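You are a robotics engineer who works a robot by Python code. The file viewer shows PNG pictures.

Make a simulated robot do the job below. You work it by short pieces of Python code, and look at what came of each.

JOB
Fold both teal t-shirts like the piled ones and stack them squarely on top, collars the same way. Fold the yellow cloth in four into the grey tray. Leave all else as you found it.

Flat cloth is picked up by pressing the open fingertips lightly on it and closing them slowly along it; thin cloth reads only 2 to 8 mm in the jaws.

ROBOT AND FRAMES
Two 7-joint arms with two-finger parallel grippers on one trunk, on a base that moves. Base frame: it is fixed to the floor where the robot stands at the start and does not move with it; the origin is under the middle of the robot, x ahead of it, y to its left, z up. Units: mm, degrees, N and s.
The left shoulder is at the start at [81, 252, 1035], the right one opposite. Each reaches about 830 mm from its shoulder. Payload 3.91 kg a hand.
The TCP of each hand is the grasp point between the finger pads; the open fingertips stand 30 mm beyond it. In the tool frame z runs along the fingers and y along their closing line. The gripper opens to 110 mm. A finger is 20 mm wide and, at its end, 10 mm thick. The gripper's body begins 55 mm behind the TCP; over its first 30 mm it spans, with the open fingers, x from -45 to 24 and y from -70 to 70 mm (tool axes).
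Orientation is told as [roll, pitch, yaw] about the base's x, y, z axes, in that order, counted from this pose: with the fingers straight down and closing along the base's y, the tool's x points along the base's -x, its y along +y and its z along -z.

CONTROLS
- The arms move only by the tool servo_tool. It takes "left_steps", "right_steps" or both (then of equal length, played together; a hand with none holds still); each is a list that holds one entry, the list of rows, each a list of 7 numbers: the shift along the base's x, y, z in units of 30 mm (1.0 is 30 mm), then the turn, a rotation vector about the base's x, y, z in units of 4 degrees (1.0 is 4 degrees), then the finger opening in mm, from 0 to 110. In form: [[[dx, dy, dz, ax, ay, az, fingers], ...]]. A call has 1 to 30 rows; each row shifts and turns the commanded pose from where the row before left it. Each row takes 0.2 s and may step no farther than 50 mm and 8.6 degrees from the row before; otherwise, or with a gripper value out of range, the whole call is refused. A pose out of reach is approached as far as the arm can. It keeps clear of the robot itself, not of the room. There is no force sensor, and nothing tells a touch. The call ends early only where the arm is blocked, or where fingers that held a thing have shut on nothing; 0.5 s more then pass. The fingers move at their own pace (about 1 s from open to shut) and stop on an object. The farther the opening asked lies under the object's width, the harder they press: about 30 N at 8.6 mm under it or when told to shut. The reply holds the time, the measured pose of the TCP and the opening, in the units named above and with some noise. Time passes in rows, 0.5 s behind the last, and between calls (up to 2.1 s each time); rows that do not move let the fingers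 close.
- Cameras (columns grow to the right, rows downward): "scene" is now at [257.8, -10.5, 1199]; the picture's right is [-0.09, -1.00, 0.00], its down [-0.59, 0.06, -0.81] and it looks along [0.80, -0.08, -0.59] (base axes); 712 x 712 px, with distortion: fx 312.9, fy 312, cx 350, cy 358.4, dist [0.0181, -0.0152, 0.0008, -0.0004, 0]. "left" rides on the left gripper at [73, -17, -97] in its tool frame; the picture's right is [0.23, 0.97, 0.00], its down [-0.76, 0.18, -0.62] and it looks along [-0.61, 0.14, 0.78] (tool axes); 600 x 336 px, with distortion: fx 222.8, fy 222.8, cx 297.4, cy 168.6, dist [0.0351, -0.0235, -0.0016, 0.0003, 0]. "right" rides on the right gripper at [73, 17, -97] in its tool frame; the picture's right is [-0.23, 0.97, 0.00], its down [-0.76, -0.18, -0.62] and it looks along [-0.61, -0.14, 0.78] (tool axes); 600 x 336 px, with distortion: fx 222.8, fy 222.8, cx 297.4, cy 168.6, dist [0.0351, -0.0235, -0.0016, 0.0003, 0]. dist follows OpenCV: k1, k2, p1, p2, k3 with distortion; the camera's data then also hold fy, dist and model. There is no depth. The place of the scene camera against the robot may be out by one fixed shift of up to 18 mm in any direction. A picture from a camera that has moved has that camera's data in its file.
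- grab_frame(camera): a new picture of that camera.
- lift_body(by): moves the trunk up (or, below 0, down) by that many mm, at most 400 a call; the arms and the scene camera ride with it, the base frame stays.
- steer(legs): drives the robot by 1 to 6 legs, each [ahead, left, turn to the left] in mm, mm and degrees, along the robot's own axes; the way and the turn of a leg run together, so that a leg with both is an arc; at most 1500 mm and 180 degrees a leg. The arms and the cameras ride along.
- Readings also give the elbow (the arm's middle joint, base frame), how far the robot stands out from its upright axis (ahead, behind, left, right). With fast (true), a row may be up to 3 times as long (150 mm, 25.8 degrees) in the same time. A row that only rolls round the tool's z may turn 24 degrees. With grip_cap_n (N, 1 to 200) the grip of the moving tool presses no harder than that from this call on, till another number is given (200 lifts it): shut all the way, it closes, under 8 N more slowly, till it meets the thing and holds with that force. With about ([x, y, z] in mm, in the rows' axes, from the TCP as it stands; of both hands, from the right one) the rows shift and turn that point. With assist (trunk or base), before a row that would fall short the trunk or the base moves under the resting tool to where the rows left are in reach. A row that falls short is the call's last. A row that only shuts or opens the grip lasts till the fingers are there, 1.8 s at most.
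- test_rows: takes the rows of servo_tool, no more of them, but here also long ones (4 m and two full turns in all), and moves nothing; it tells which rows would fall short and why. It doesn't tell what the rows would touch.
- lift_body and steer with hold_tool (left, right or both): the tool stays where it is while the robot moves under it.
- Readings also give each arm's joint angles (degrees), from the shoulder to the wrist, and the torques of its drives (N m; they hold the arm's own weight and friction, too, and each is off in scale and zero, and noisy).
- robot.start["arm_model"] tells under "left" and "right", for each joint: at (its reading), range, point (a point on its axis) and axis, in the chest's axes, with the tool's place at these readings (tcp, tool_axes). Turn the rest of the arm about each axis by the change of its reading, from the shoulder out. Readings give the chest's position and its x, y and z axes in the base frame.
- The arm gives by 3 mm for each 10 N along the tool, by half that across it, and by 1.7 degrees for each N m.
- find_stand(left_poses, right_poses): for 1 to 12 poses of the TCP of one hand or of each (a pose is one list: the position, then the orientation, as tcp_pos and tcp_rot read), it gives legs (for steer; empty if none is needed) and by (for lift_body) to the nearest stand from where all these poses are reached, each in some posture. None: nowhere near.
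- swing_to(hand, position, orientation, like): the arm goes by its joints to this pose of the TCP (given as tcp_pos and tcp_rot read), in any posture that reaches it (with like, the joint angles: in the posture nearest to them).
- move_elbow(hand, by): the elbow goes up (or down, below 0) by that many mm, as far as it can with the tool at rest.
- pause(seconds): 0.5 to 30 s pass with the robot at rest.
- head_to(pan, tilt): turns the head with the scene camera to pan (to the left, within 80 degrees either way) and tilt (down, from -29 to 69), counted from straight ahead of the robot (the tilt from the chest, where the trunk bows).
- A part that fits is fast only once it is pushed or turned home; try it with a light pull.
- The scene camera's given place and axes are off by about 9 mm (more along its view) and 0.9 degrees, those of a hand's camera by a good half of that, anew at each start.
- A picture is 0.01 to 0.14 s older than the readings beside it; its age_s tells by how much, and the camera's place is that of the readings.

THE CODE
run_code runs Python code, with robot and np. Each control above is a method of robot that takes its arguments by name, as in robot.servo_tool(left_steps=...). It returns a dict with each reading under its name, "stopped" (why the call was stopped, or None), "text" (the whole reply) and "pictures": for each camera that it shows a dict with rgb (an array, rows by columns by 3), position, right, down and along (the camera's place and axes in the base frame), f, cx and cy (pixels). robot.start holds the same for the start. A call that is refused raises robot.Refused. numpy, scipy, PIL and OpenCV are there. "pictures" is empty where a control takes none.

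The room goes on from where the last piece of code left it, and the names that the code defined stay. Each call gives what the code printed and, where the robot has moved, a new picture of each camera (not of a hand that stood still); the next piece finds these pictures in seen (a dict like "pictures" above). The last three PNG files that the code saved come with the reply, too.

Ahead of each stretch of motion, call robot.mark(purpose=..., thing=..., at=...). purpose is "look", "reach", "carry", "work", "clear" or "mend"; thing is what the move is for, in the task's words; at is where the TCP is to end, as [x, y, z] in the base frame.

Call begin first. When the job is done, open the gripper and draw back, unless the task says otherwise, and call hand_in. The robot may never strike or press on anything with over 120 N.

Request:
begin()

```text
The code runs in /workdir/runs/start0.
t: 0.0
left_tcp_pos: [428.8, 196.8, 967.6]
left_tcp_rot: [-0.1, -0.1, 0.1]
left_grip_width: 110.0
left_joint angles: [140.6, 48.1, -86.9, 120.1, 107.6, -97.6, 73.6]
left_joint torques: [13.92, -2.21, 7.51, -2.89, 0.08, -0.07, -0.25]
left_elbow: [315.1, 480.1, 1108.3]
right_tcp_pos: [411.9, -124.9, 970.4]
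right_tcp_rot: [0.1, 0.1, -0.1]
right_grip_width: 110.0
right_joint angles: [138.3, 36.3, -83.0, 119.3, 108.1, -97.5, 85.0]
right_joint torques: [19.08, -1.92, 7.32, -1.74, 0.12, 0.0, 0.21]
right_elbow: [357.0, -425.0, 1111.0]
trunk travel left (down, up): [-297.0, 218.0]
robot x, y, heading: [3.4, -0.1, 0.2]
stands out: [470.0, 320.0, 550.0, 490.0]
chest position: [64.7, 0.1, 1046.8]
chest axes: [[0.831, 0.0, -0.5562], [0.0, 1.0, 0.0], [0.5562, 0.0, 0.831]]
head pan, tilt: [-5.4, 36.3]
at 0 s; pictures: scene, right, left
```

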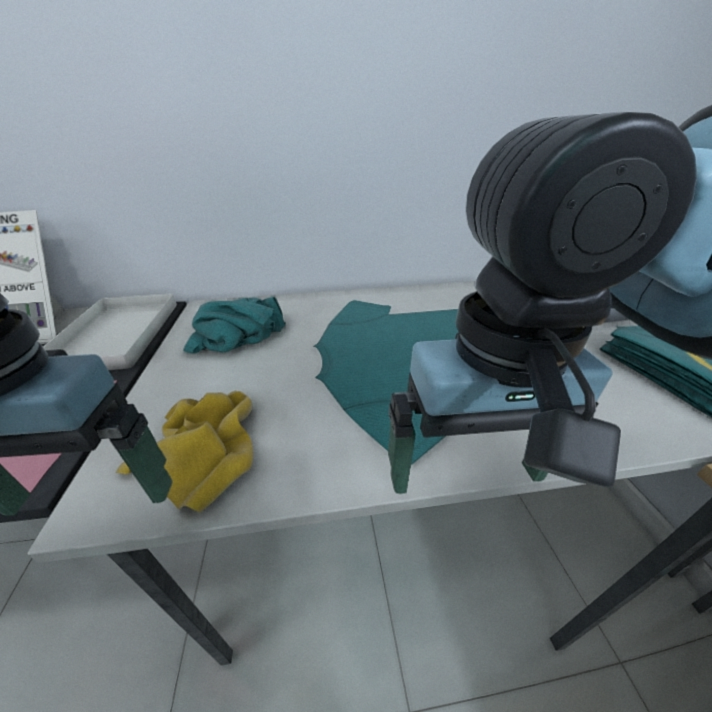

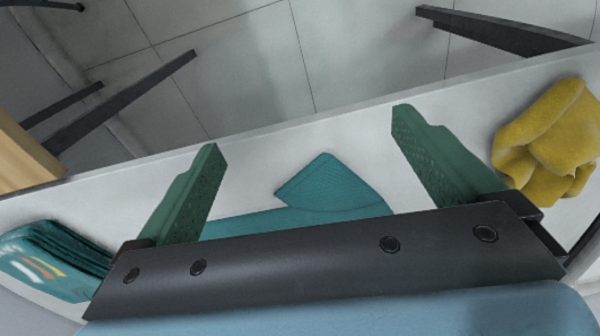

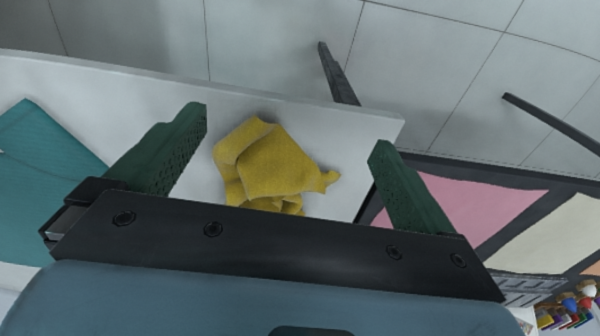

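```python
import json
s=robot.start
for k,v in s.items():
    if k=='pictures':
        for c,p in v.items():
            print(c,{a:(b if a!='rgb' else b.shape) for a,b in p.items()})
    else: print(k,v)
print([m for m in dir(robot) if not m.startswith('_')])
import os; print(os.getcwd(), os.listdir('.'))
```

```text
stopped None
text t: 0.0
left_tcp_pos: [428.8, 196.8, 967.6]
left_tcp_rot: [-0.1, -0.1, 0.1]
left_grip_width: 110.0
left_joint angles: [140.6, 48.1, -86.9, 120.1, 107.6, -97.6, 73.6]
left_joint torques: [13.92, -2.21, 7.51, -2.89, 0.08, -0.07, -0.25]
left_elbow: [315.1, 480.1, 1108.3]
right_tcp_pos: [411.9, -124.9, 970.4]
right_tcp_rot: [0.1, 0.1, -0.1]
right_grip_width: 110.0
right_joint angles: [138.3, 36.3, -83.0, 119.3, 108.1, -97.5, 85.0]
right_joint torques: [19.08, -1.92, 7.32, -1.74, 0.12, 0.0, 0.21]
right_elbow: [357.0, -425.0, 1111.0]
trunk travel left (down, up): [-297.0, 218.0]
robot x, y, heading: [3.4, -0.1, 0.2]
stands out: [470.0, 320.0, 550.0, 490.0]
chest position: [64.7, 0.1, 1046.8]
chest axes: [[0.831, 0.0, -0.5562], [0.0, 1.0, 0.0], [0.5562, 0.0, 0.831]]
head pan, tilt: [-5.4, 36.3]
t 0.0
left_tcp_pos [428.8, 196.8, 967.6]
left_tcp_rot [-0.1, -0.1, 0.1]
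left_grip_width 110.0
left_joint angles [140.6, 48.1, -86.9, 120.1, 107.6, -97.6, 73.6]
left_joint torques [13.92, -2.21, 7.51, -2.89, 0.08, -0.07, -0.25]
left_elbow [315.1, 480.1, 1108.3]
right_tcp_pos [411.9, -124.9, 970.4]
right_tcp_rot [0.1, 0.1, -0.1]
right_grip_width 110.0
right_joint angles [138.3, 36.3, -83.0, 119.3, 108.1, -97.5, 85.0]
right_joint torques [19.08, -1.92, 7.32, -1.74, 0.12, 0.0, 0.21]
right_elbow [357.0, -425.0, 1111.0]
trunk travel left (down, up) [-297.0, 218.0]
robot x, y, heading [3.4, -0.1, 0.2]
stands out [470.0, 320.0, 550.0, 490.0]
chest position [64.7, 0.1, 1046.8]
chest axes [[0.831, 0.0, -0.5562], [0.0, 1.0, 0.0], [0.5562, 0.0, 0.831]]
head pan, tilt [-5.4, 36.3]
scene {'position': array([ 257.8,  -10.5, 1199. ]), 'right': array([-0.0937, -0.9956,  0.    ]), 'down': array([-0.59  ,  0.0555, -0.8055]), 'along': array([ 0.8019, -0.0754, -0.5926]), 'f': 312.9, 'cx': 350.0, 'cy': 358.4, 'fy': 312.0, 'dist': array([ 0.0181, -0.0152,  0.0008, -0.0004,  0.    ]), 'model': 'radial', 'age_s': 0.117, 'rgb': (712, 712, 3)}
right {'position': array([ 339.6, -107.4, 1067.6]), 'right': array([2.285e-01, 9.735e-01, 7.000e-04]), 'down': array([ 0.7619, -0.1792,  0.6224]), 'along': array([ 0.6061, -0.1416, -0.7827]), 'f': 222.8, 'cx': 297.4, 'cy': 168.6, 'fy': 222.8, 'dist': array([ 0.0351, -0.0235, -0.0016,  0.0003,  0.    ]), 'model': 'radial', 'age_s': 0.118, 'rgb': (336, 600, 3)}
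left {'position': array([ 355.6,  180.6, 1065.6]), 'right': array([-0.2294,  0.9733, -0.0032]), 'down': array([0.7598, 0.1812, 0.6244]), 'along': array([ 0.6082,  0.1409, -0.7811]), 'f': 222.8, 'cx': 297.4, 'cy': 168.6, 'fy': 222.8, 'dist': array([ 0.0351, -0.0235, -0.0016,  0.0003,  0.    ]), 'model': 'radial', 'age_s': 0.136, 'rgb': (336, 600, 3)}
arm_model {'left': {'at': [140.56, 48.12, -86.89, 120.11, 107.59, -97.59, 73.62], 'range': [[-66.0, 170.0], [-23.0, 147.0], [-147.0, 147.0], [2.0, 144.0], [-164.0, 164.0], [-115.0, 115.0], [-172.0, 172.0]], 'point': [[20.0, 182.0, 0.0], [20.0, 252.0, 0.0], [62.3, 326.3, 51.5], [174.1, 479.8, 189.8], [207.2, 395.7, 238.7], [240.5, 197.2, 294.7], [271.2, 197.1, 249.0]], 'axis': [[0.0, -1.0, 0.0], [-0.7723, 0.0, 0.6353], [-0.4241, -0.7445, -0.5155], [0.7968, -0.0363, -0.6031], [-0.1595, 0.9502, -0.2679], [-0.7963, -0.2842, -0.5339], [-0.5572, 0.0015, 0.8303]], 'slides': [False, False, False, False, False, False, False], 'tcp': [346.4, 196.9, 136.9], 'tool_axes': [[-0.8303, -0.0023, -0.5572], [-0.001, 1.0, -0.0025], [0.5572, -0.0015, -0.8303]]}, 'right': {'at': [138.32, 36.29, -83.05, 119.32, 108.07, -97.45, 85.04], 'range': [[-66.0, 170.0], [-23.0, 147.0], [-147.0, 147.0], [2.0, 144.0], [-164.0, 164.0], [-115.0, 115.0], [-172.0, 172.0]], 'point': [[20.0, -182.0, 0.0], [20.0, -252.0, 0.0], [73.5, -311.1, 60.1], [207.4, -425.0, 215.9], [225.7, -331.6, 254.8], [225.6, -125.3, 287.8], [256.1, -125.2, 242.1]], 'axis': [[0.0, -1.0, 0.0], [0.7469, 0.0, -0.6649], [0.536, -0.5918, 0.6021], [-0.7891, -0.0976, 0.6065], [-0.0007, 0.9874, 0.158], [0.8288, -0.0878, 0.5526], [0.5549, 0.0021, -0.8319]], 'slides': [False, False, False, False, False, False, False], 'tcp': [331.0, -124.9, 129.8], 'tool_axes': [[-0.8319, 0.0013, -0.5549], [-0.0001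, 1.0, 0.0025], [0.5549, 0.0021, -0.8319]]}}
['Refused', 'start']
/workdir/runs/start0 ['now.json', '.link', '.new', '.mark', '.shown', 'printed.txt', 'pics']
at 0 s; pictures: none, as the robot has not moved
```

```python
import cv2
from PIL import Image
from scipy.spatial.transform import Rotation as Rot
def Kd(p):
    K=np.array([[p['f'],0,p['cx']],[0,p.get('fy',p['f']),p['cy']],[0,0,1.]])
    return K,np.array(p.get('dist',np.zeros(5)),float)
def Rm(p):
    return np.stack([p['right'],p['down'],p['along']],1).astype(float)
def ray(p,uv):
    K,d=Kd(p)
    uv=np.array(uv,float).reshape(-1,1,2)
    n=cv2.undistortPoints(uv,K,d).reshape(-1,2)
    r=np.c_[n,np.ones(len(n))]@Rm(p).T
    return r/np.linalg.norm(r,axis=1,keepdims=True)
def onz(p,uv,z):
    r=ray(p,uv); o=np.array(p['position'],float)
    t=(z-o[2])/r[:,2]
    return o+r*t[:,None]
def proj(p,X):
    K,d=Kd(p)
    X=np.array(X,float).reshape(-1,3)
    c=(X-np.array(p['position']))@Rm(p)
    uv,_=cv2.projectPoints(c.reshape(-1,1,3),np.zeros(3),np.zeros(3),K,d)
    return uv.reshape(-1,2)
def tri(ps,uvs):
    A=np.zeros((3,3));b=np.zeros(3);L=[]
    for p,uv in zip(ps,uvs):
        r=ray(p,uv)[0];o=np.array(p['position'],float)
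        M=np.eye(3)-np.outer(r,r);A+=M;b+=M@o;L.append((M,o))
    X=np.linalg.solve(A,b)
    return X,[float(np.linalg.norm(M@(X-o))) for M,o in L]
def crop(p,box,s,name):
    rgb=p['rgb'] if isinstance(p,dict) else p
    x0,y0,x1,y1=box
    im=cv2.resize(np.ascontiguousarray(rgb[y0:y1,x0:x1]),None,fx=s,fy=s,interpolation=cv2.INTER_CUBIC)
    step=20 if (x1-x0)<320 else 50
    for x in range((x0//step+1)*step,x1,step):
        X=int((x-x0+.5)*s); cv2.line(im,(X,0),(X,8),(255,0,0),1); cv2.putText(im,str(x),(X-12,20),0,0.4,(255,0,0),1)
    for y in range((y0//step+1)*step,y1,step):
        Y=int((y-y0+.5)*s); cv2.line(im,(0,Y),(8,Y),(255,0,0),1); cv2.putText(im,str(y),(10,Y+4),0,0.4,(255,0,0),1)
    Image.fromarray(im).save(name)
def ortho(p,z,xr,yr,s=1.0,name=None,grid=50,gain=1.0):
    # top view: up = +x, left = +y
    xs=np.arange(xr[1],xr[0],-1/s); ys=np.arange(yr[1],yr[0],-1/s)
    XX,YY=np.meshgrid(xs,ys,indexing='ij')
    X=np.stack([XX,YY,np.full_like(XX,z)],-1).reshape(-1,3)
    c=(X-np.array(p['position']))@Rm(p)
    K,d=Kd(p)
    zz=np.where(c[:,2]>1,c[:,2],np.nan)
    x=c[:,0]/zz;y=c[:,1]/zz;r2=x*x+y*y
    rad=1+d[0]*r2+d[1]*r2**2
    xd=x*rad+2*d[2]*x*y+d[3]*(r2+2*x*x); yd=y*rad+d[2]*(r2+2*y*y)+2*d[3]*x*y
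    u=K[0,0]*xd+K[0,2];v=K[1,1]*yd+K[1,2]
    bad=~(r2<3.2)
    u[bad]=-10;v[bad]=-10
    im=cv2.remap(np.ascontiguousarray(p['rgb']),u.reshape(XX.shape).astype(np.float32),v.reshape(XX.shape).astype(np.float32),cv2.INTER_CUBIC)
    if gain!=1: im=np.clip(im.astype(float)*gain,0,255).astype(np.uint8)
    raw=im.copy()
    if name:
        ov=im.copy()
        for gx in np.arange(np.ceil(xr[0]/grid)*grid,xr[1],grid):
            r=int((xr[1]-gx)*s); cv2.line(ov,(0,r),(im.shape[1],r),(255,255,255),1)
        for gy in np.arange(np.ceil(yr[0]/grid)*grid,yr[1],grid):
            r=int((yr[1]-gy)*s); cv2.line(ov,(r,0),(r,im.shape[0]),(255,255,255),1)
        im=cv2.addWeighted(im,.75,ov,.25,0)
        for gx in np.arange(np.ceil(xr[0]/grid)*grid,xr[1],grid):
            r=int((xr[1]-gx)*s); cv2.putText(im,str(int(gx)),(2,r+4),0,0.38,(255,0,0),1)
        for k,gy in enumerate(np.arange(np.ceil(yr[0]/grid)*grid,yr[1],grid)):
            r=int((yr[1]-gy)*s); cv2.putText(im,str(int(gy)),(r-14,12+(12*(k%2) if grid*s<45 else 0)),0,0.38,(255,0,0),1)
        Image.fromarray(im).save(name)
    return raw
P0=robot.start['pictures']
crop(P0['scene'],(0,250,356,600),3,'a.png')
crop(P0['scene'],(356,250,712,600),3,'b.png')
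print(tri([P0['scene'],P0['left']],[(28,553),(404,119)]))
print(tri([P0['scene'],P0['left'],P0['right']],[(411,466),(26,97),(326,152)]))
print(tri([P0['scene'],P0['left']],[(226,664),(322,42)]))
```

```text
(array([443.76746306, 332.89351059, 817.30825155]), [1.517548047040446, 1.5175480470403364])
(array([ 522.81647382, -114.8056146 ,  806.64439631]), [8.947706527788094, 4.327547546127347, 6.374668867026981])
(array([505.51188006, 327.924782  , -64.41684726]), [6.613245985887242, 6.613245985887237])
at 0 s; pictures: a.png, b.png
```

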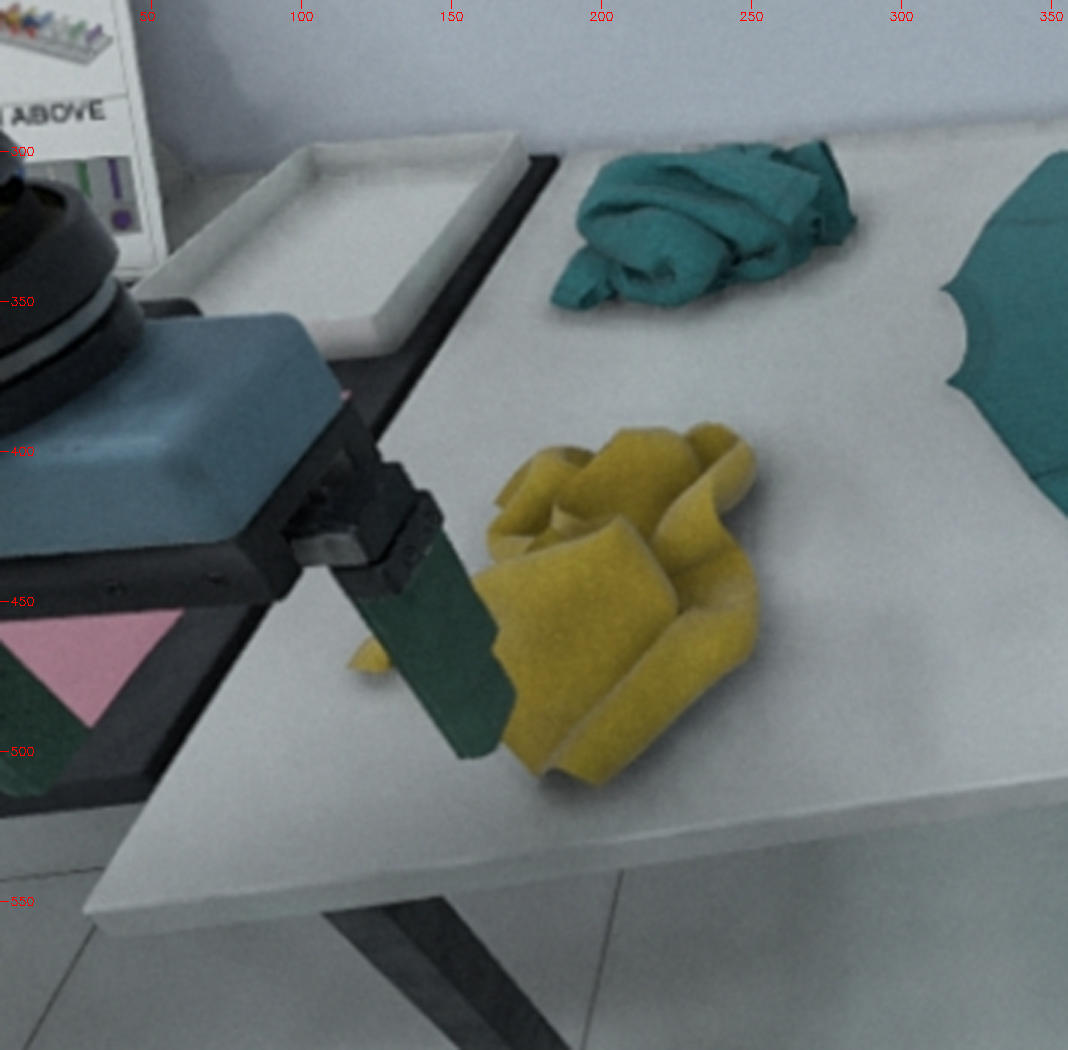

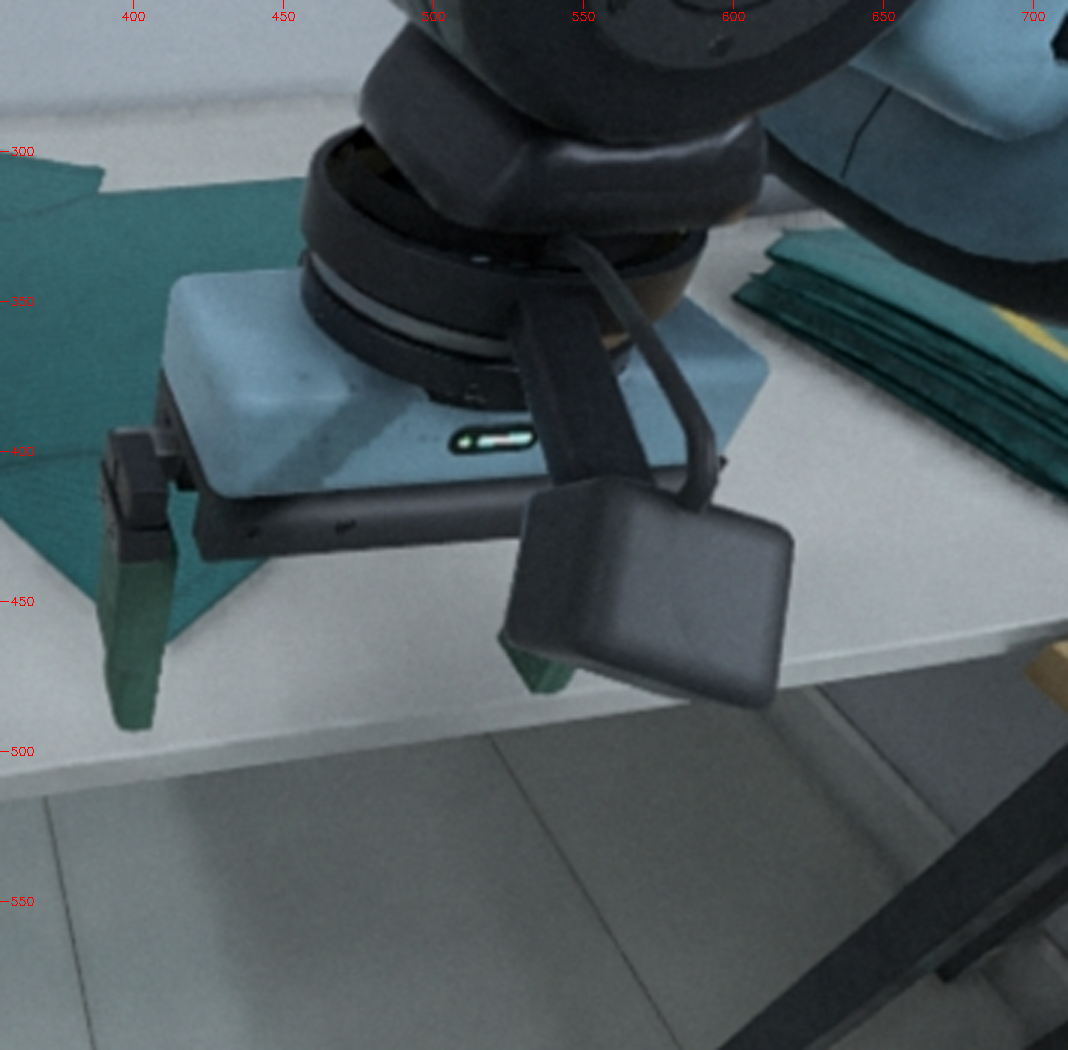

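```python
ortho(P0['scene'],812,(350,1200),(-1000,650),0.8,'a.png',100)
ortho(P0['right'],812,(350,1200),(-1000,650),0.8,'b.png',100)
ortho(P0['left'],812,(350,1200),(-600,1050),0.8,'c.png',100)
```

```text
at 0 s; pictures: a.png, b.png, c.png
```

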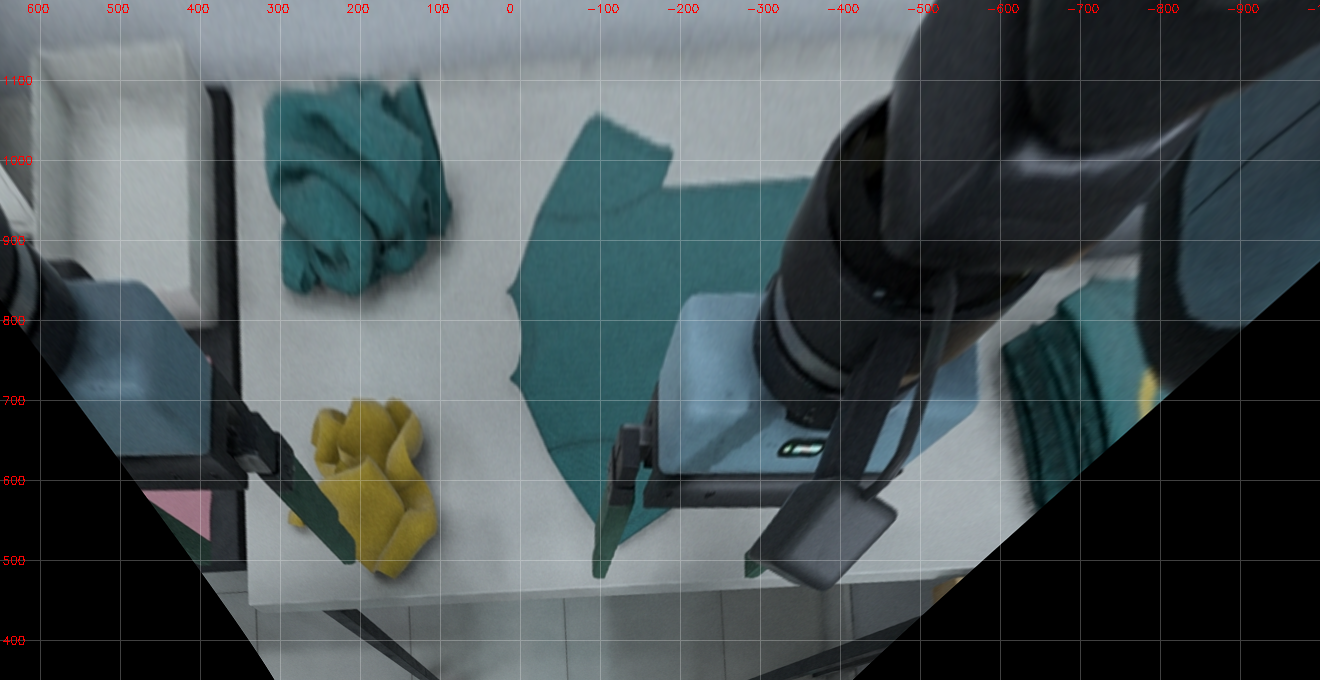

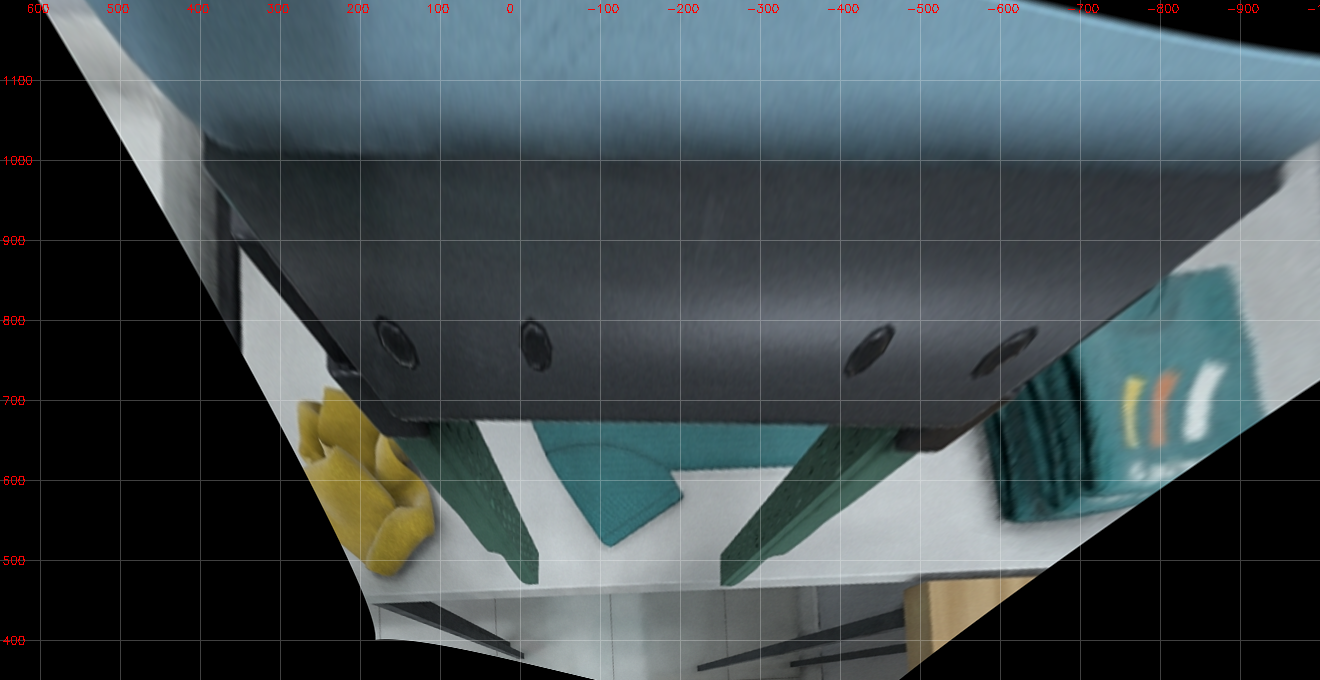

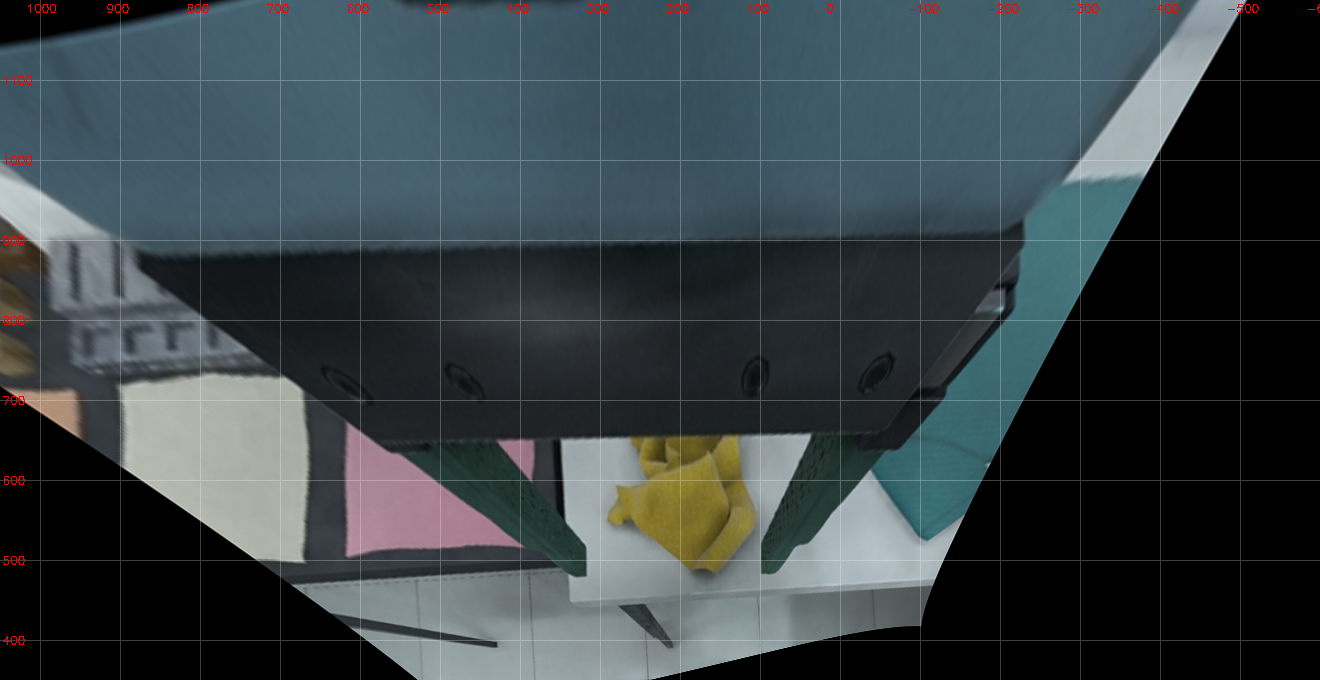

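```python
import time
robot.mark(purpose="look",thing="pile of t-shirts",at=[412,-125,970])
r=robot.head_to(pan=-55,tilt=48)
print(r['text'])
```

```text
t: 1.6
left_tcp_pos: [428.8, 196.8, 967.6]
left_tcp_rot: [-0.1, -0.1, 0.1]
left_grip_width: 110.0
left_joint angles: [140.6, 48.1, -86.9, 120.1, 107.6, -97.6, 73.6]
left_joint torques: [15.01, -2.11, 7.19, -3.28, 0.02, -0.1, -0.26]
left_elbow: [315.1, 480.1, 1108.3]
right_tcp_pos: [411.9, -124.9, 970.4]
right_tcp_rot: [0.1, 0.1, -0.1]
right_grip_width: 110.0
right_joint angles: [138.3, 36.3, -83.0, 119.3, 108.1, -97.5, 85.0]
right_joint torques: [19.11, -1.83, 7.4, -1.83, 0.14, 0.0, 0.21]
right_elbow: [357.0, -425.0, 1111.0]
trunk travel left (down, up): [-297.0, 218.0]
robot x, y, heading: [3.4, -0.1, 0.2]
stands out: [470.0, 320.0, 550.0, 490.0]
chest position: [64.7, 0.1, 1046.8]
chest axes: [[0.831, 0.0, -0.5562], [0.0, 1.0, 0.0], [0.5562, 0.0, 0.831]]
head pan, tilt: [-55.0, 48.0]
at 2 s; pictures: scene
```

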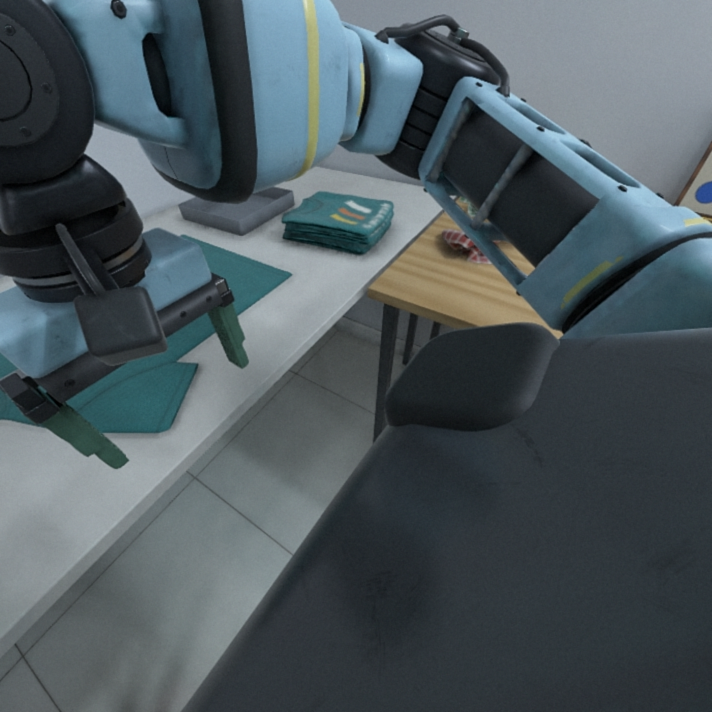

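```python
S1=seen['scene']
print({a:b for a,b in S1.items() if a!='rgb'})
crop(S1,(160,160,420,300),4.5,'a.png')
ortho(S1,812,(100,1200),(-1200,100),0.9,'b.png',100)
crop(P0['right'],(0,190,150,336),6,'c.png')
```

```text
{'position': array([ 203.1,  -81.5, 1177.3]), 'right': array([-0.8194, -0.5732,  0.    ]), 'down': array([-0.4262,  0.6093, -0.6687]), 'along': array([ 0.3833, -0.5479, -0.7436]), 'f': 312.9, 'cx': 350.0, 'cy': 358.4, 'fy': 312.0, 'dist': array([ 0.0181, -0.0152,  0.0008, -0.0004,  0.    ]), 'model': 'radial', 'age_s': 0.132}
at 2 s; pictures: a.png, b.png, c.png
```

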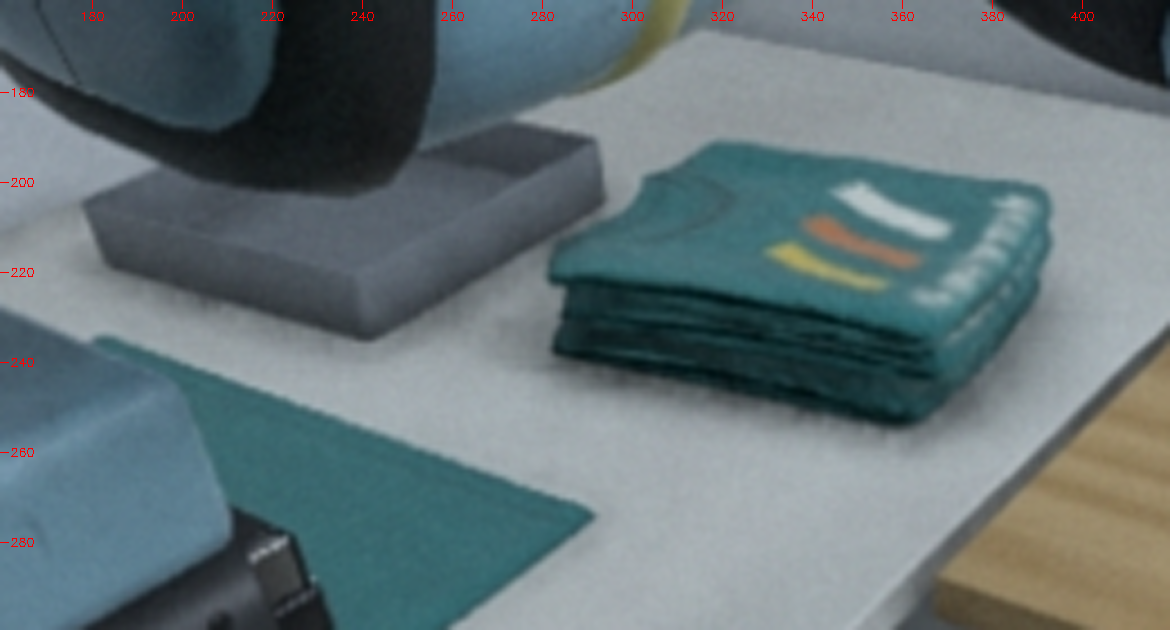

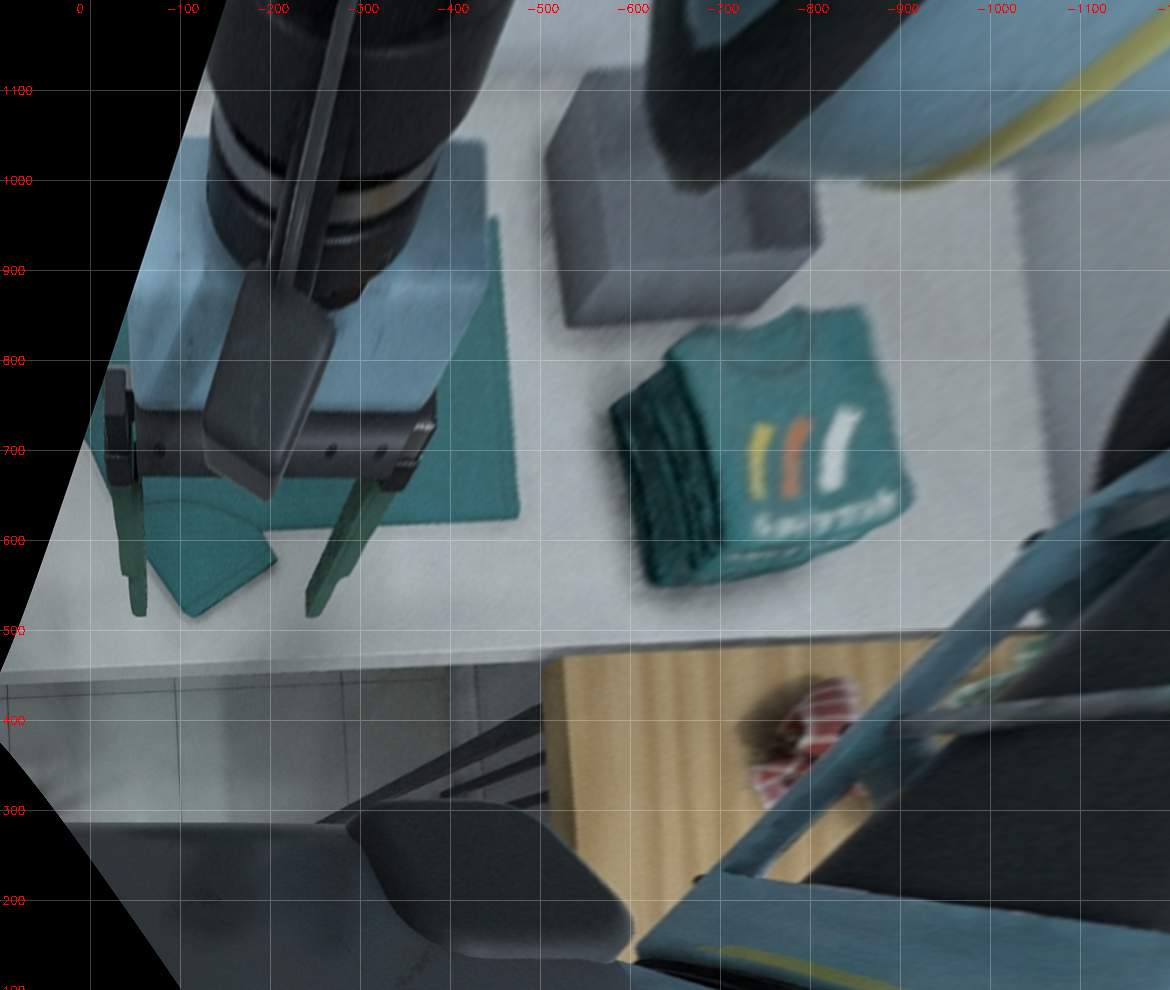

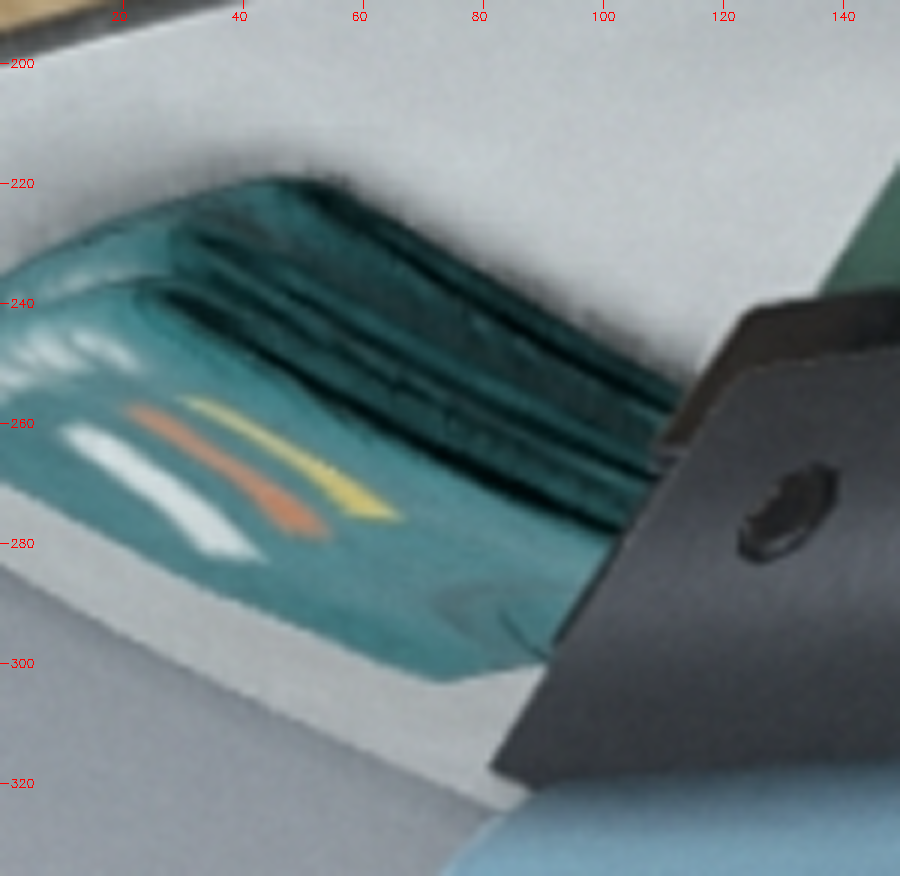

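```python
crop(P0['right'],(0,90,300,250),4,'a.png')
crop(S1,(330,220,560,460),4,'b.png')
R0=P0['right'];S0=P0['scene'];L0=P0['left']
print('sleeve tip',tri([S1,R0],[(171,431),(326,152)]))
print('sleeve tip2',tri([S1,R0],[(198,364),(274,194)]))
print('pile top print white near',tri([S1,R0],[(369,211),(11,262)]))
print('pile top print white far',tri([S1,R0],[(347,201.5),(39,282)]))
print('yellow far',tri([S1,R0],[(331.5,214.5),(63,276)]))
print('yellow near',tri([S1,R0],[(356,223),(30,256)]))
print('far right corner',tri([S1,R0],[(318,191),(73,303)]))
print('wood',tri([S1,R0],[(368,287),(62,165)]))
print('pile bottom far-left',tri([S1,S0],[(282.5,237.5),(600,349)]))
```

```text
sleeve tip (array([ 526.19164738, -112.32070956,  795.30725664]), [4.765827959089933, 4.765827959090016])
sleeve tip2 (array([ 645.69184773, -229.33858947,  743.12884856]), [1.4929490260407843, 1.4929490260407008])
pile top print white near (array([ 611.57392343, -747.49643758,  848.37892134]), [1.232171135627273, 1.23217113562731])
pile top print white far (array([ 694.27525138, -771.23758353,  844.60766735]), [1.0672307470431885, 1.0672307470431792])
yellow far (array([ 680.6923301 , -686.92291497,  844.44877377]), [1.0257439159072936, 1.0257439159071753])
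yellow near (array([ 595.73085388, -667.918947  ,  852.58147141]), [1.5118280787048815, 1.5118280787049263])
far right corner (array([ 800.68056944, -783.84364751,  844.3738012 ]), [0.9674909893095962, 0.9674909893095198])
wood (array([ 473.80214357, -533.51668251,  790.95162294]), [13.326363032098884, 13.32636303209894])
pile bottom far-left (array([ 733.04657726, -564.82987508,  829.54188564]), [6.451934682778408, 6.451934682778307])
at 2 s; pictures: a.png, b.png
```

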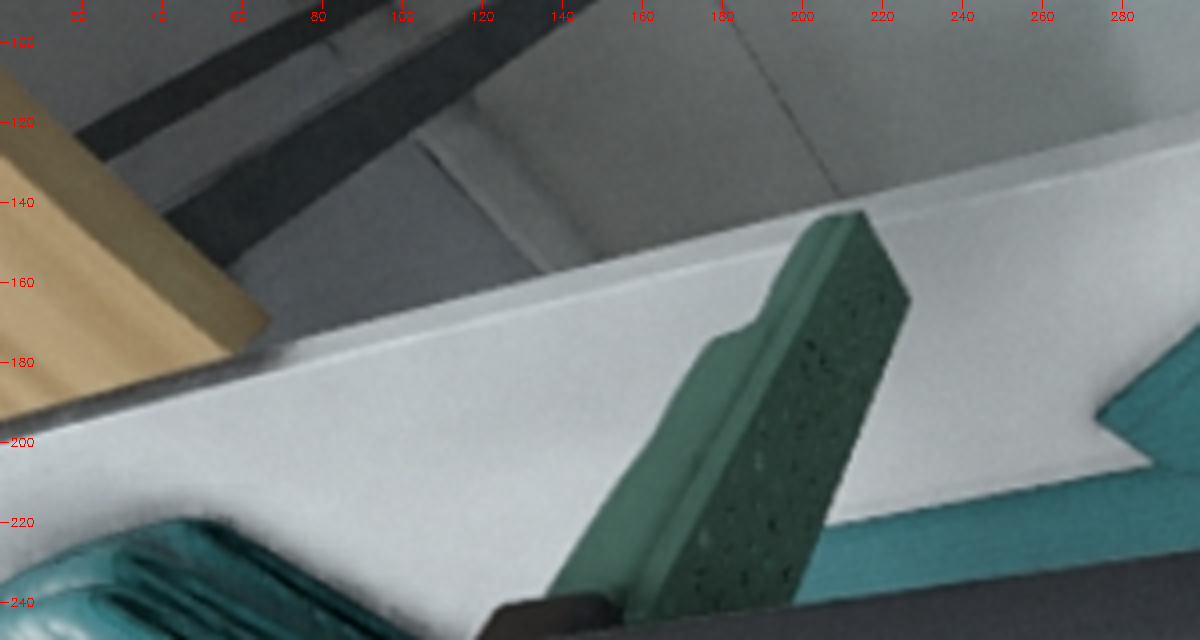

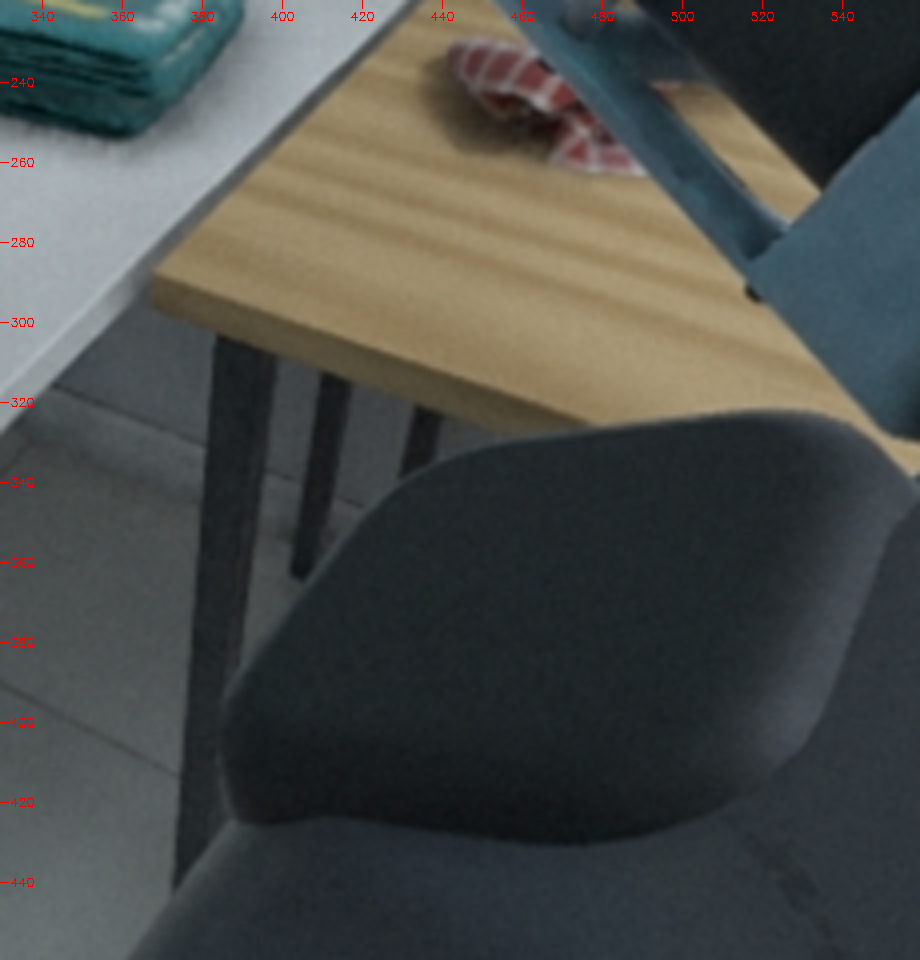

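```python
for lp,rp in [([[1020,-110,835,0,0,-90],[550,-130,835,0,0,-90]],[[950,-440,835,0,0,90],[630,-455,835,0,0,90]]),
              ([[1020,-110,835,0,-30,0],[550,-130,835,0,0,0]],[[950,-440,835,0,-30,0],[630,-455,835,0,0,0]]),
              ([[760,-610,900,0,0,10]],[[790,-750,900,0,0,10]]),
              ([[1200,100,835,0,0,0]],None),
              (None,[[940,-630,850,0,0,0]])]:
    kw={}
    if lp: kw['left_poses']=lp
    if rp: kw['right_poses']=rp
    try:
        r=robot.find_stand(**kw); print({k:v for k,v in r.items() if k!='pictures'})
    except Exception as e: print('ERR',e)
r=robot.test_rows(left_steps=[[[15,0,-4,0,0,0,110]]]); print(r['text'])
```

```text
{'stopped': None, 'text': 'legs: [[375.0, -75.0, 0.0], [0.0, 0.0, -15.0]]\nby: 100.0', 'legs': [[375.0, -75.0, 0.0], [0.0, 0.0, -15.0]], 'by': 100.0}
{'stopped': None, 'text': 'legs: [[375.0, -75.0, 0.0], [0.0, 0.0, -15.0]]\nby: 100.0', 'legs': [[375.0, -75.0, 0.0], [0.0, 0.0, -15.0]], 'by': 100.0}
{'stopped': None, 'text': 'legs: [[375.0, -300.0, 0.0], [0.0, 0.0, -30.0]]\nby: 100.0', 'legs': [[375.0, -300.0, 0.0], [0.0, 0.0, -30.0]], 'by': 100.0}
{'stopped': None, 'text': 'legs: None\nby: None', 'legs': None, 'by': None}
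{'stopped': None, 'text': 'legs: [[375.0, -225.0, 0.0]]\nby: 0.0', 'legs': [[375.0, -225.0, 0.0]], 'by': 0.0}
left hand would fall short: row 1 (row 1: the arm is stretched; short by 164.0 mm and 0.0 degrees; no clear posture reaches the last pose from here; it does with the base 200.0 mm ahead and 0.0 to the left and the trunk moved by -150.0; with assist the robot looks for a place from which the rows are in reach)
at 2 s; pictures: scene
```

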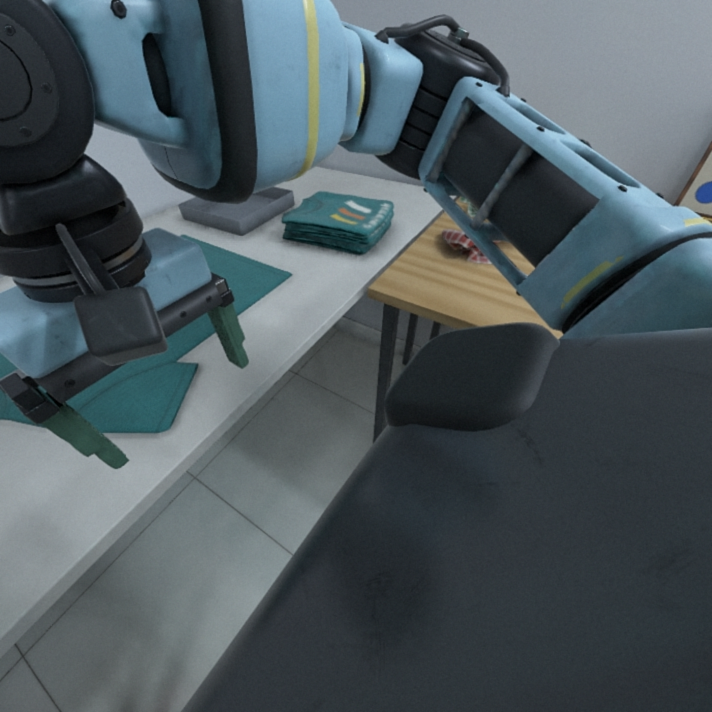

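```python
from scipy.spatial.transform import Slerp
from scipy.interpolate import PchipInterpolator
RD=np.diag([-1.,1,-1])
def RR(rpy): return Rot.from_euler('xyz',rpy,degrees=True)   # offset from fingers-down
def toolax(rot): return (rot if isinstance(rot,Rot) else RR(rot)).as_matrix()@RD
ST={}; CMD={}
def upd(r,sync=()):
    for k,v in r.items():
        if k not in('pictures','text','stopped'): ST[k]=v
    for h in sync:
        g=CMD[h][2] if h in CMD else float(ST[h+'_grip_width'])
        CMD[h]=(np.array(ST[h+'_tcp_pos'],float),RR(ST[h+'_tcp_rot']),g)
upd(robot.start,('left','right'))
def brief(r=None):
    if r is not None and r.get('stopped'): print('STOPPED',r['stopped'])
    for h in('left','right'):
        print(h,ST[h+'_tcp_pos'],ST[h+'_tcp_rot'],'w',ST[h+'_grip_width'],'err',np.round(np.array(ST[h+'_tcp_pos'])-CMD[h][0],1),'q',ST[h+'_joint angles'],'tq',ST[h+'_joint torques'],'el',ST[h+'_elbow'])
    print('t',ST['t'],'base',ST['robot x, y, heading'],'chest',ST['chest position'],'out',ST['stands out'])
def asrot(x): return x if isinstance(x,Rot) else RR(x)
def path(h,wps,start=None):
    """wps: list of (nrows,pos,rot,grip); None keeps. smooth (pchip) through the waypoints"""
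    p,q,g=start or CMD[h]
    T=[0];P=[p];Q=[q];G=[g]
    for n,pp,qq,gg in wps:
        T.append(T[-1]+n);P.append(P[-1] if pp is None else np.array(pp,float));Q.append(Q[-1] if qq is None else asrot(qq));G.append(G[-1] if gg is None else gg)
    t=np.arange(1,T[-1]+1)
    pos=PchipInterpolator(T,np.array(P))(t) if len(T)>2 else np.array([P[0]+(P[1]-P[0])*k/T[-1] for k in t])
    rot=Slerp(T,Rot.concatenate(Q))(t); gr=np.interp(t,T,G)
    return [(pos[i],rot[i],float(gr[i])) for i in range(len(t))]
def torows(h,poses,start=None):
    p,q,g=start or CMD[h]; rows=[]
    for pp,qq,gg in poses:
        d=(pp-p)/30; a=np.degrees((qq*q.inv()).as_rotvec())/4
        rows.append([float(x) for x in d]+[float(x) for x in a]+[float(np.clip(gg,0,110))]); p,q=pp,qq
    return rows
def chk(L=None,R=None):
    out=[]
    kw={}
    for h,ps in(('left',L),('right',R)):
        if ps:
            rows=np.array(torows(h,ps))
            print(h,len(rows),'max step',np.linalg.norm(rows[:,:3],axis=1).max().round(2)*30,'max turn',np.linalg.norm(rows[:,3:6],axis=1).max().round(2)*4)
            k=int(np.ceil(len(ps)/30)); sub=ps[k-1::k]
            if len(ps)%k: sub=sub+[ps[-1]]
            kw[h+'_steps']=[torows(h,sub[:30])]
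    print(robot.test_rows(**kw)['text'])
def play(L=None,R=None,quiet=False,**opt):
    n=max(len(L or []),len(R or []))
    if L and len(L)<n: L=L+[L[-1]]*(n-len(L))
    if R and len(R)<n: R=R+[R[-1]]*(n-len(R))
    for i in range(0,n,30):
        kw={}
        if L: kw['left_steps']=[torows('left',L[i:i+30])]
        if R: kw['right_steps']=[torows('right',R[i:i+30])]
        r=robot.servo_tool(**kw,**opt)
        if L: CMD['left']=L[min(i+30,n)-1]
        if R: CMD['right']=R[min(i+30,n)-1]
        upd(r)
        if r['stopped']:
            print(r['text'][:600]); brief(r); upd(r,('left','right')); return r
    if not quiet: brief(r)
    return r
def pics(*cams):
    out={}
    for c in cams or ('scene','left','right'):
        out[c]=robot.grab_frame(camera=c)['pictures'][c]
    return out
L=path('left',[(11,[400,130,965],[0,0,-88],60)])
R=path('right',[(11,[440,-275,965],[0,0,90],60)])
chk(L,R)
robot.mark(purpose="reach",thing="flat teal t-shirt",at=[400,130,965])
r=play(L,R)
r=robot.head_to(pan=0,tilt=48); upd(r)
```

```text
left 11 max step 6.6 max turn 8.0
right 11 max step 13.8 max turn 8.2
every row is in reach
left [400.1, 130.1, 965.4] [0.0, -0.1, -88.0] w 60.0 err [0.1 0.1 0.4] q [134.9, 37.3, -79.2, 122.4, 107.0, -99.7, -0.6] tq [14.59, -0.91, 7.37, -3.09, -0.05, -0.14, -0.28] el [358.0, 430.0, 1094.9]
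right [440.3, -274.6, 964.8] [-0.1, -0.2, 90.0] w 60.0 err [ 0.3  0.4 -0.2] q [129.2, 58.6, -74.1, 118.6, 102.7, -106.2, -27.7] tq [16.7, -1.71, 7.21, -0.51, 0.01, 0.08, 0.23] el [278.0, -521.1, 1060.9]
t 4.4 base [3.4, -0.1, 0.2] chest [64.8, 0.1, 1045.6] out [500.0, 320.0, 500.0, 590.0]
at 6 s; pictures: scene, right, left
```

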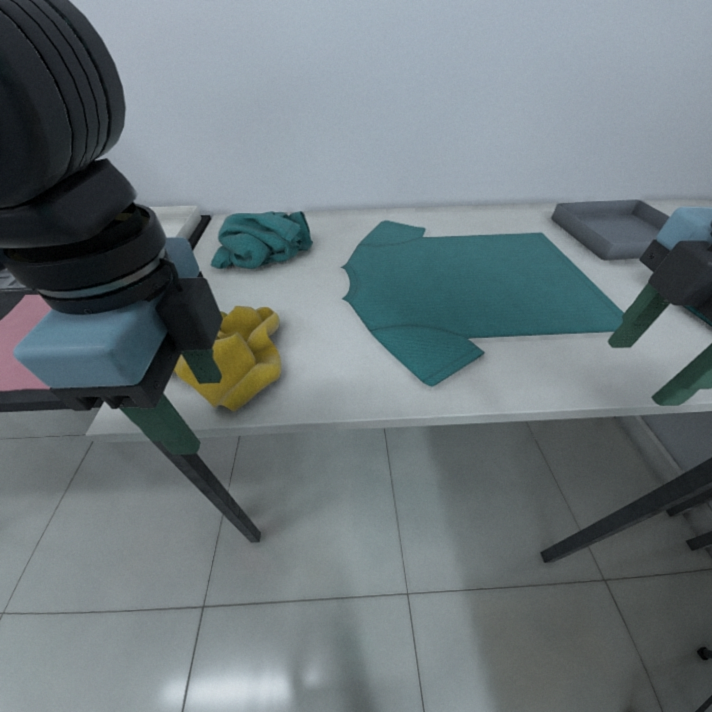

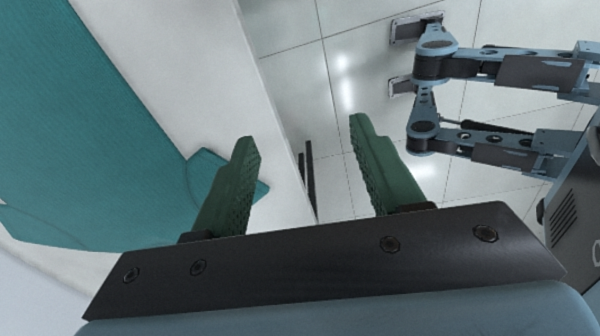

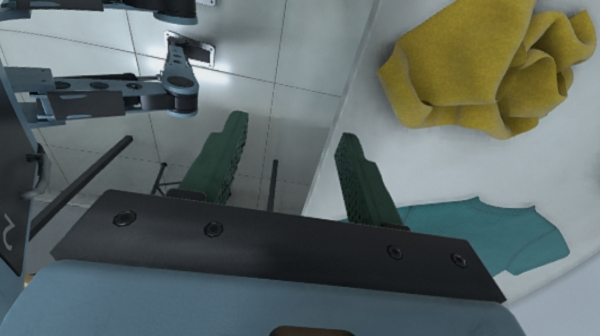

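```python
P1=pics()
crop(P1['right'],(360,0,600,300),4,'a.png')
crop(P1['left'],(0,0,240,300),4,'b.png')
crop(P1['scene'],(320,190,660,400),3.5,'c.png')
for c in P1: print(c,{a:b for a,b in P1[c].items() if a in('position','right','down','along')})
```

```text
scene {'position': array([ 2.4570e+02, -2.0000e-01,  1.1765e+03]), 'right': array([-0.0015, -1.    ,  0.    ]), 'down': array([-0.7438,  0.0011, -0.6684]), 'along': array([ 0.6684, -0.001 , -0.7438])}
left {'position': array([ 380.6,  203.1, 1063. ]), 'right': array([9.649e-01, 2.627e-01, 5.000e-04]), 'down': array([ 0.2047, -0.753 ,  0.6254]), 'along': array([ 0.1647, -0.6033, -0.7803])}
right {'position': array([ 423.6, -347.2, 1061.4]), 'right': array([-0.9735,  0.2289, -0.002 ]), 'down': array([0.1774, 0.7599, 0.6253]), 'along': array([ 0.1446,  0.6084, -0.7803])}
at 6 s; pictures: a.png, b.png, c.png
```

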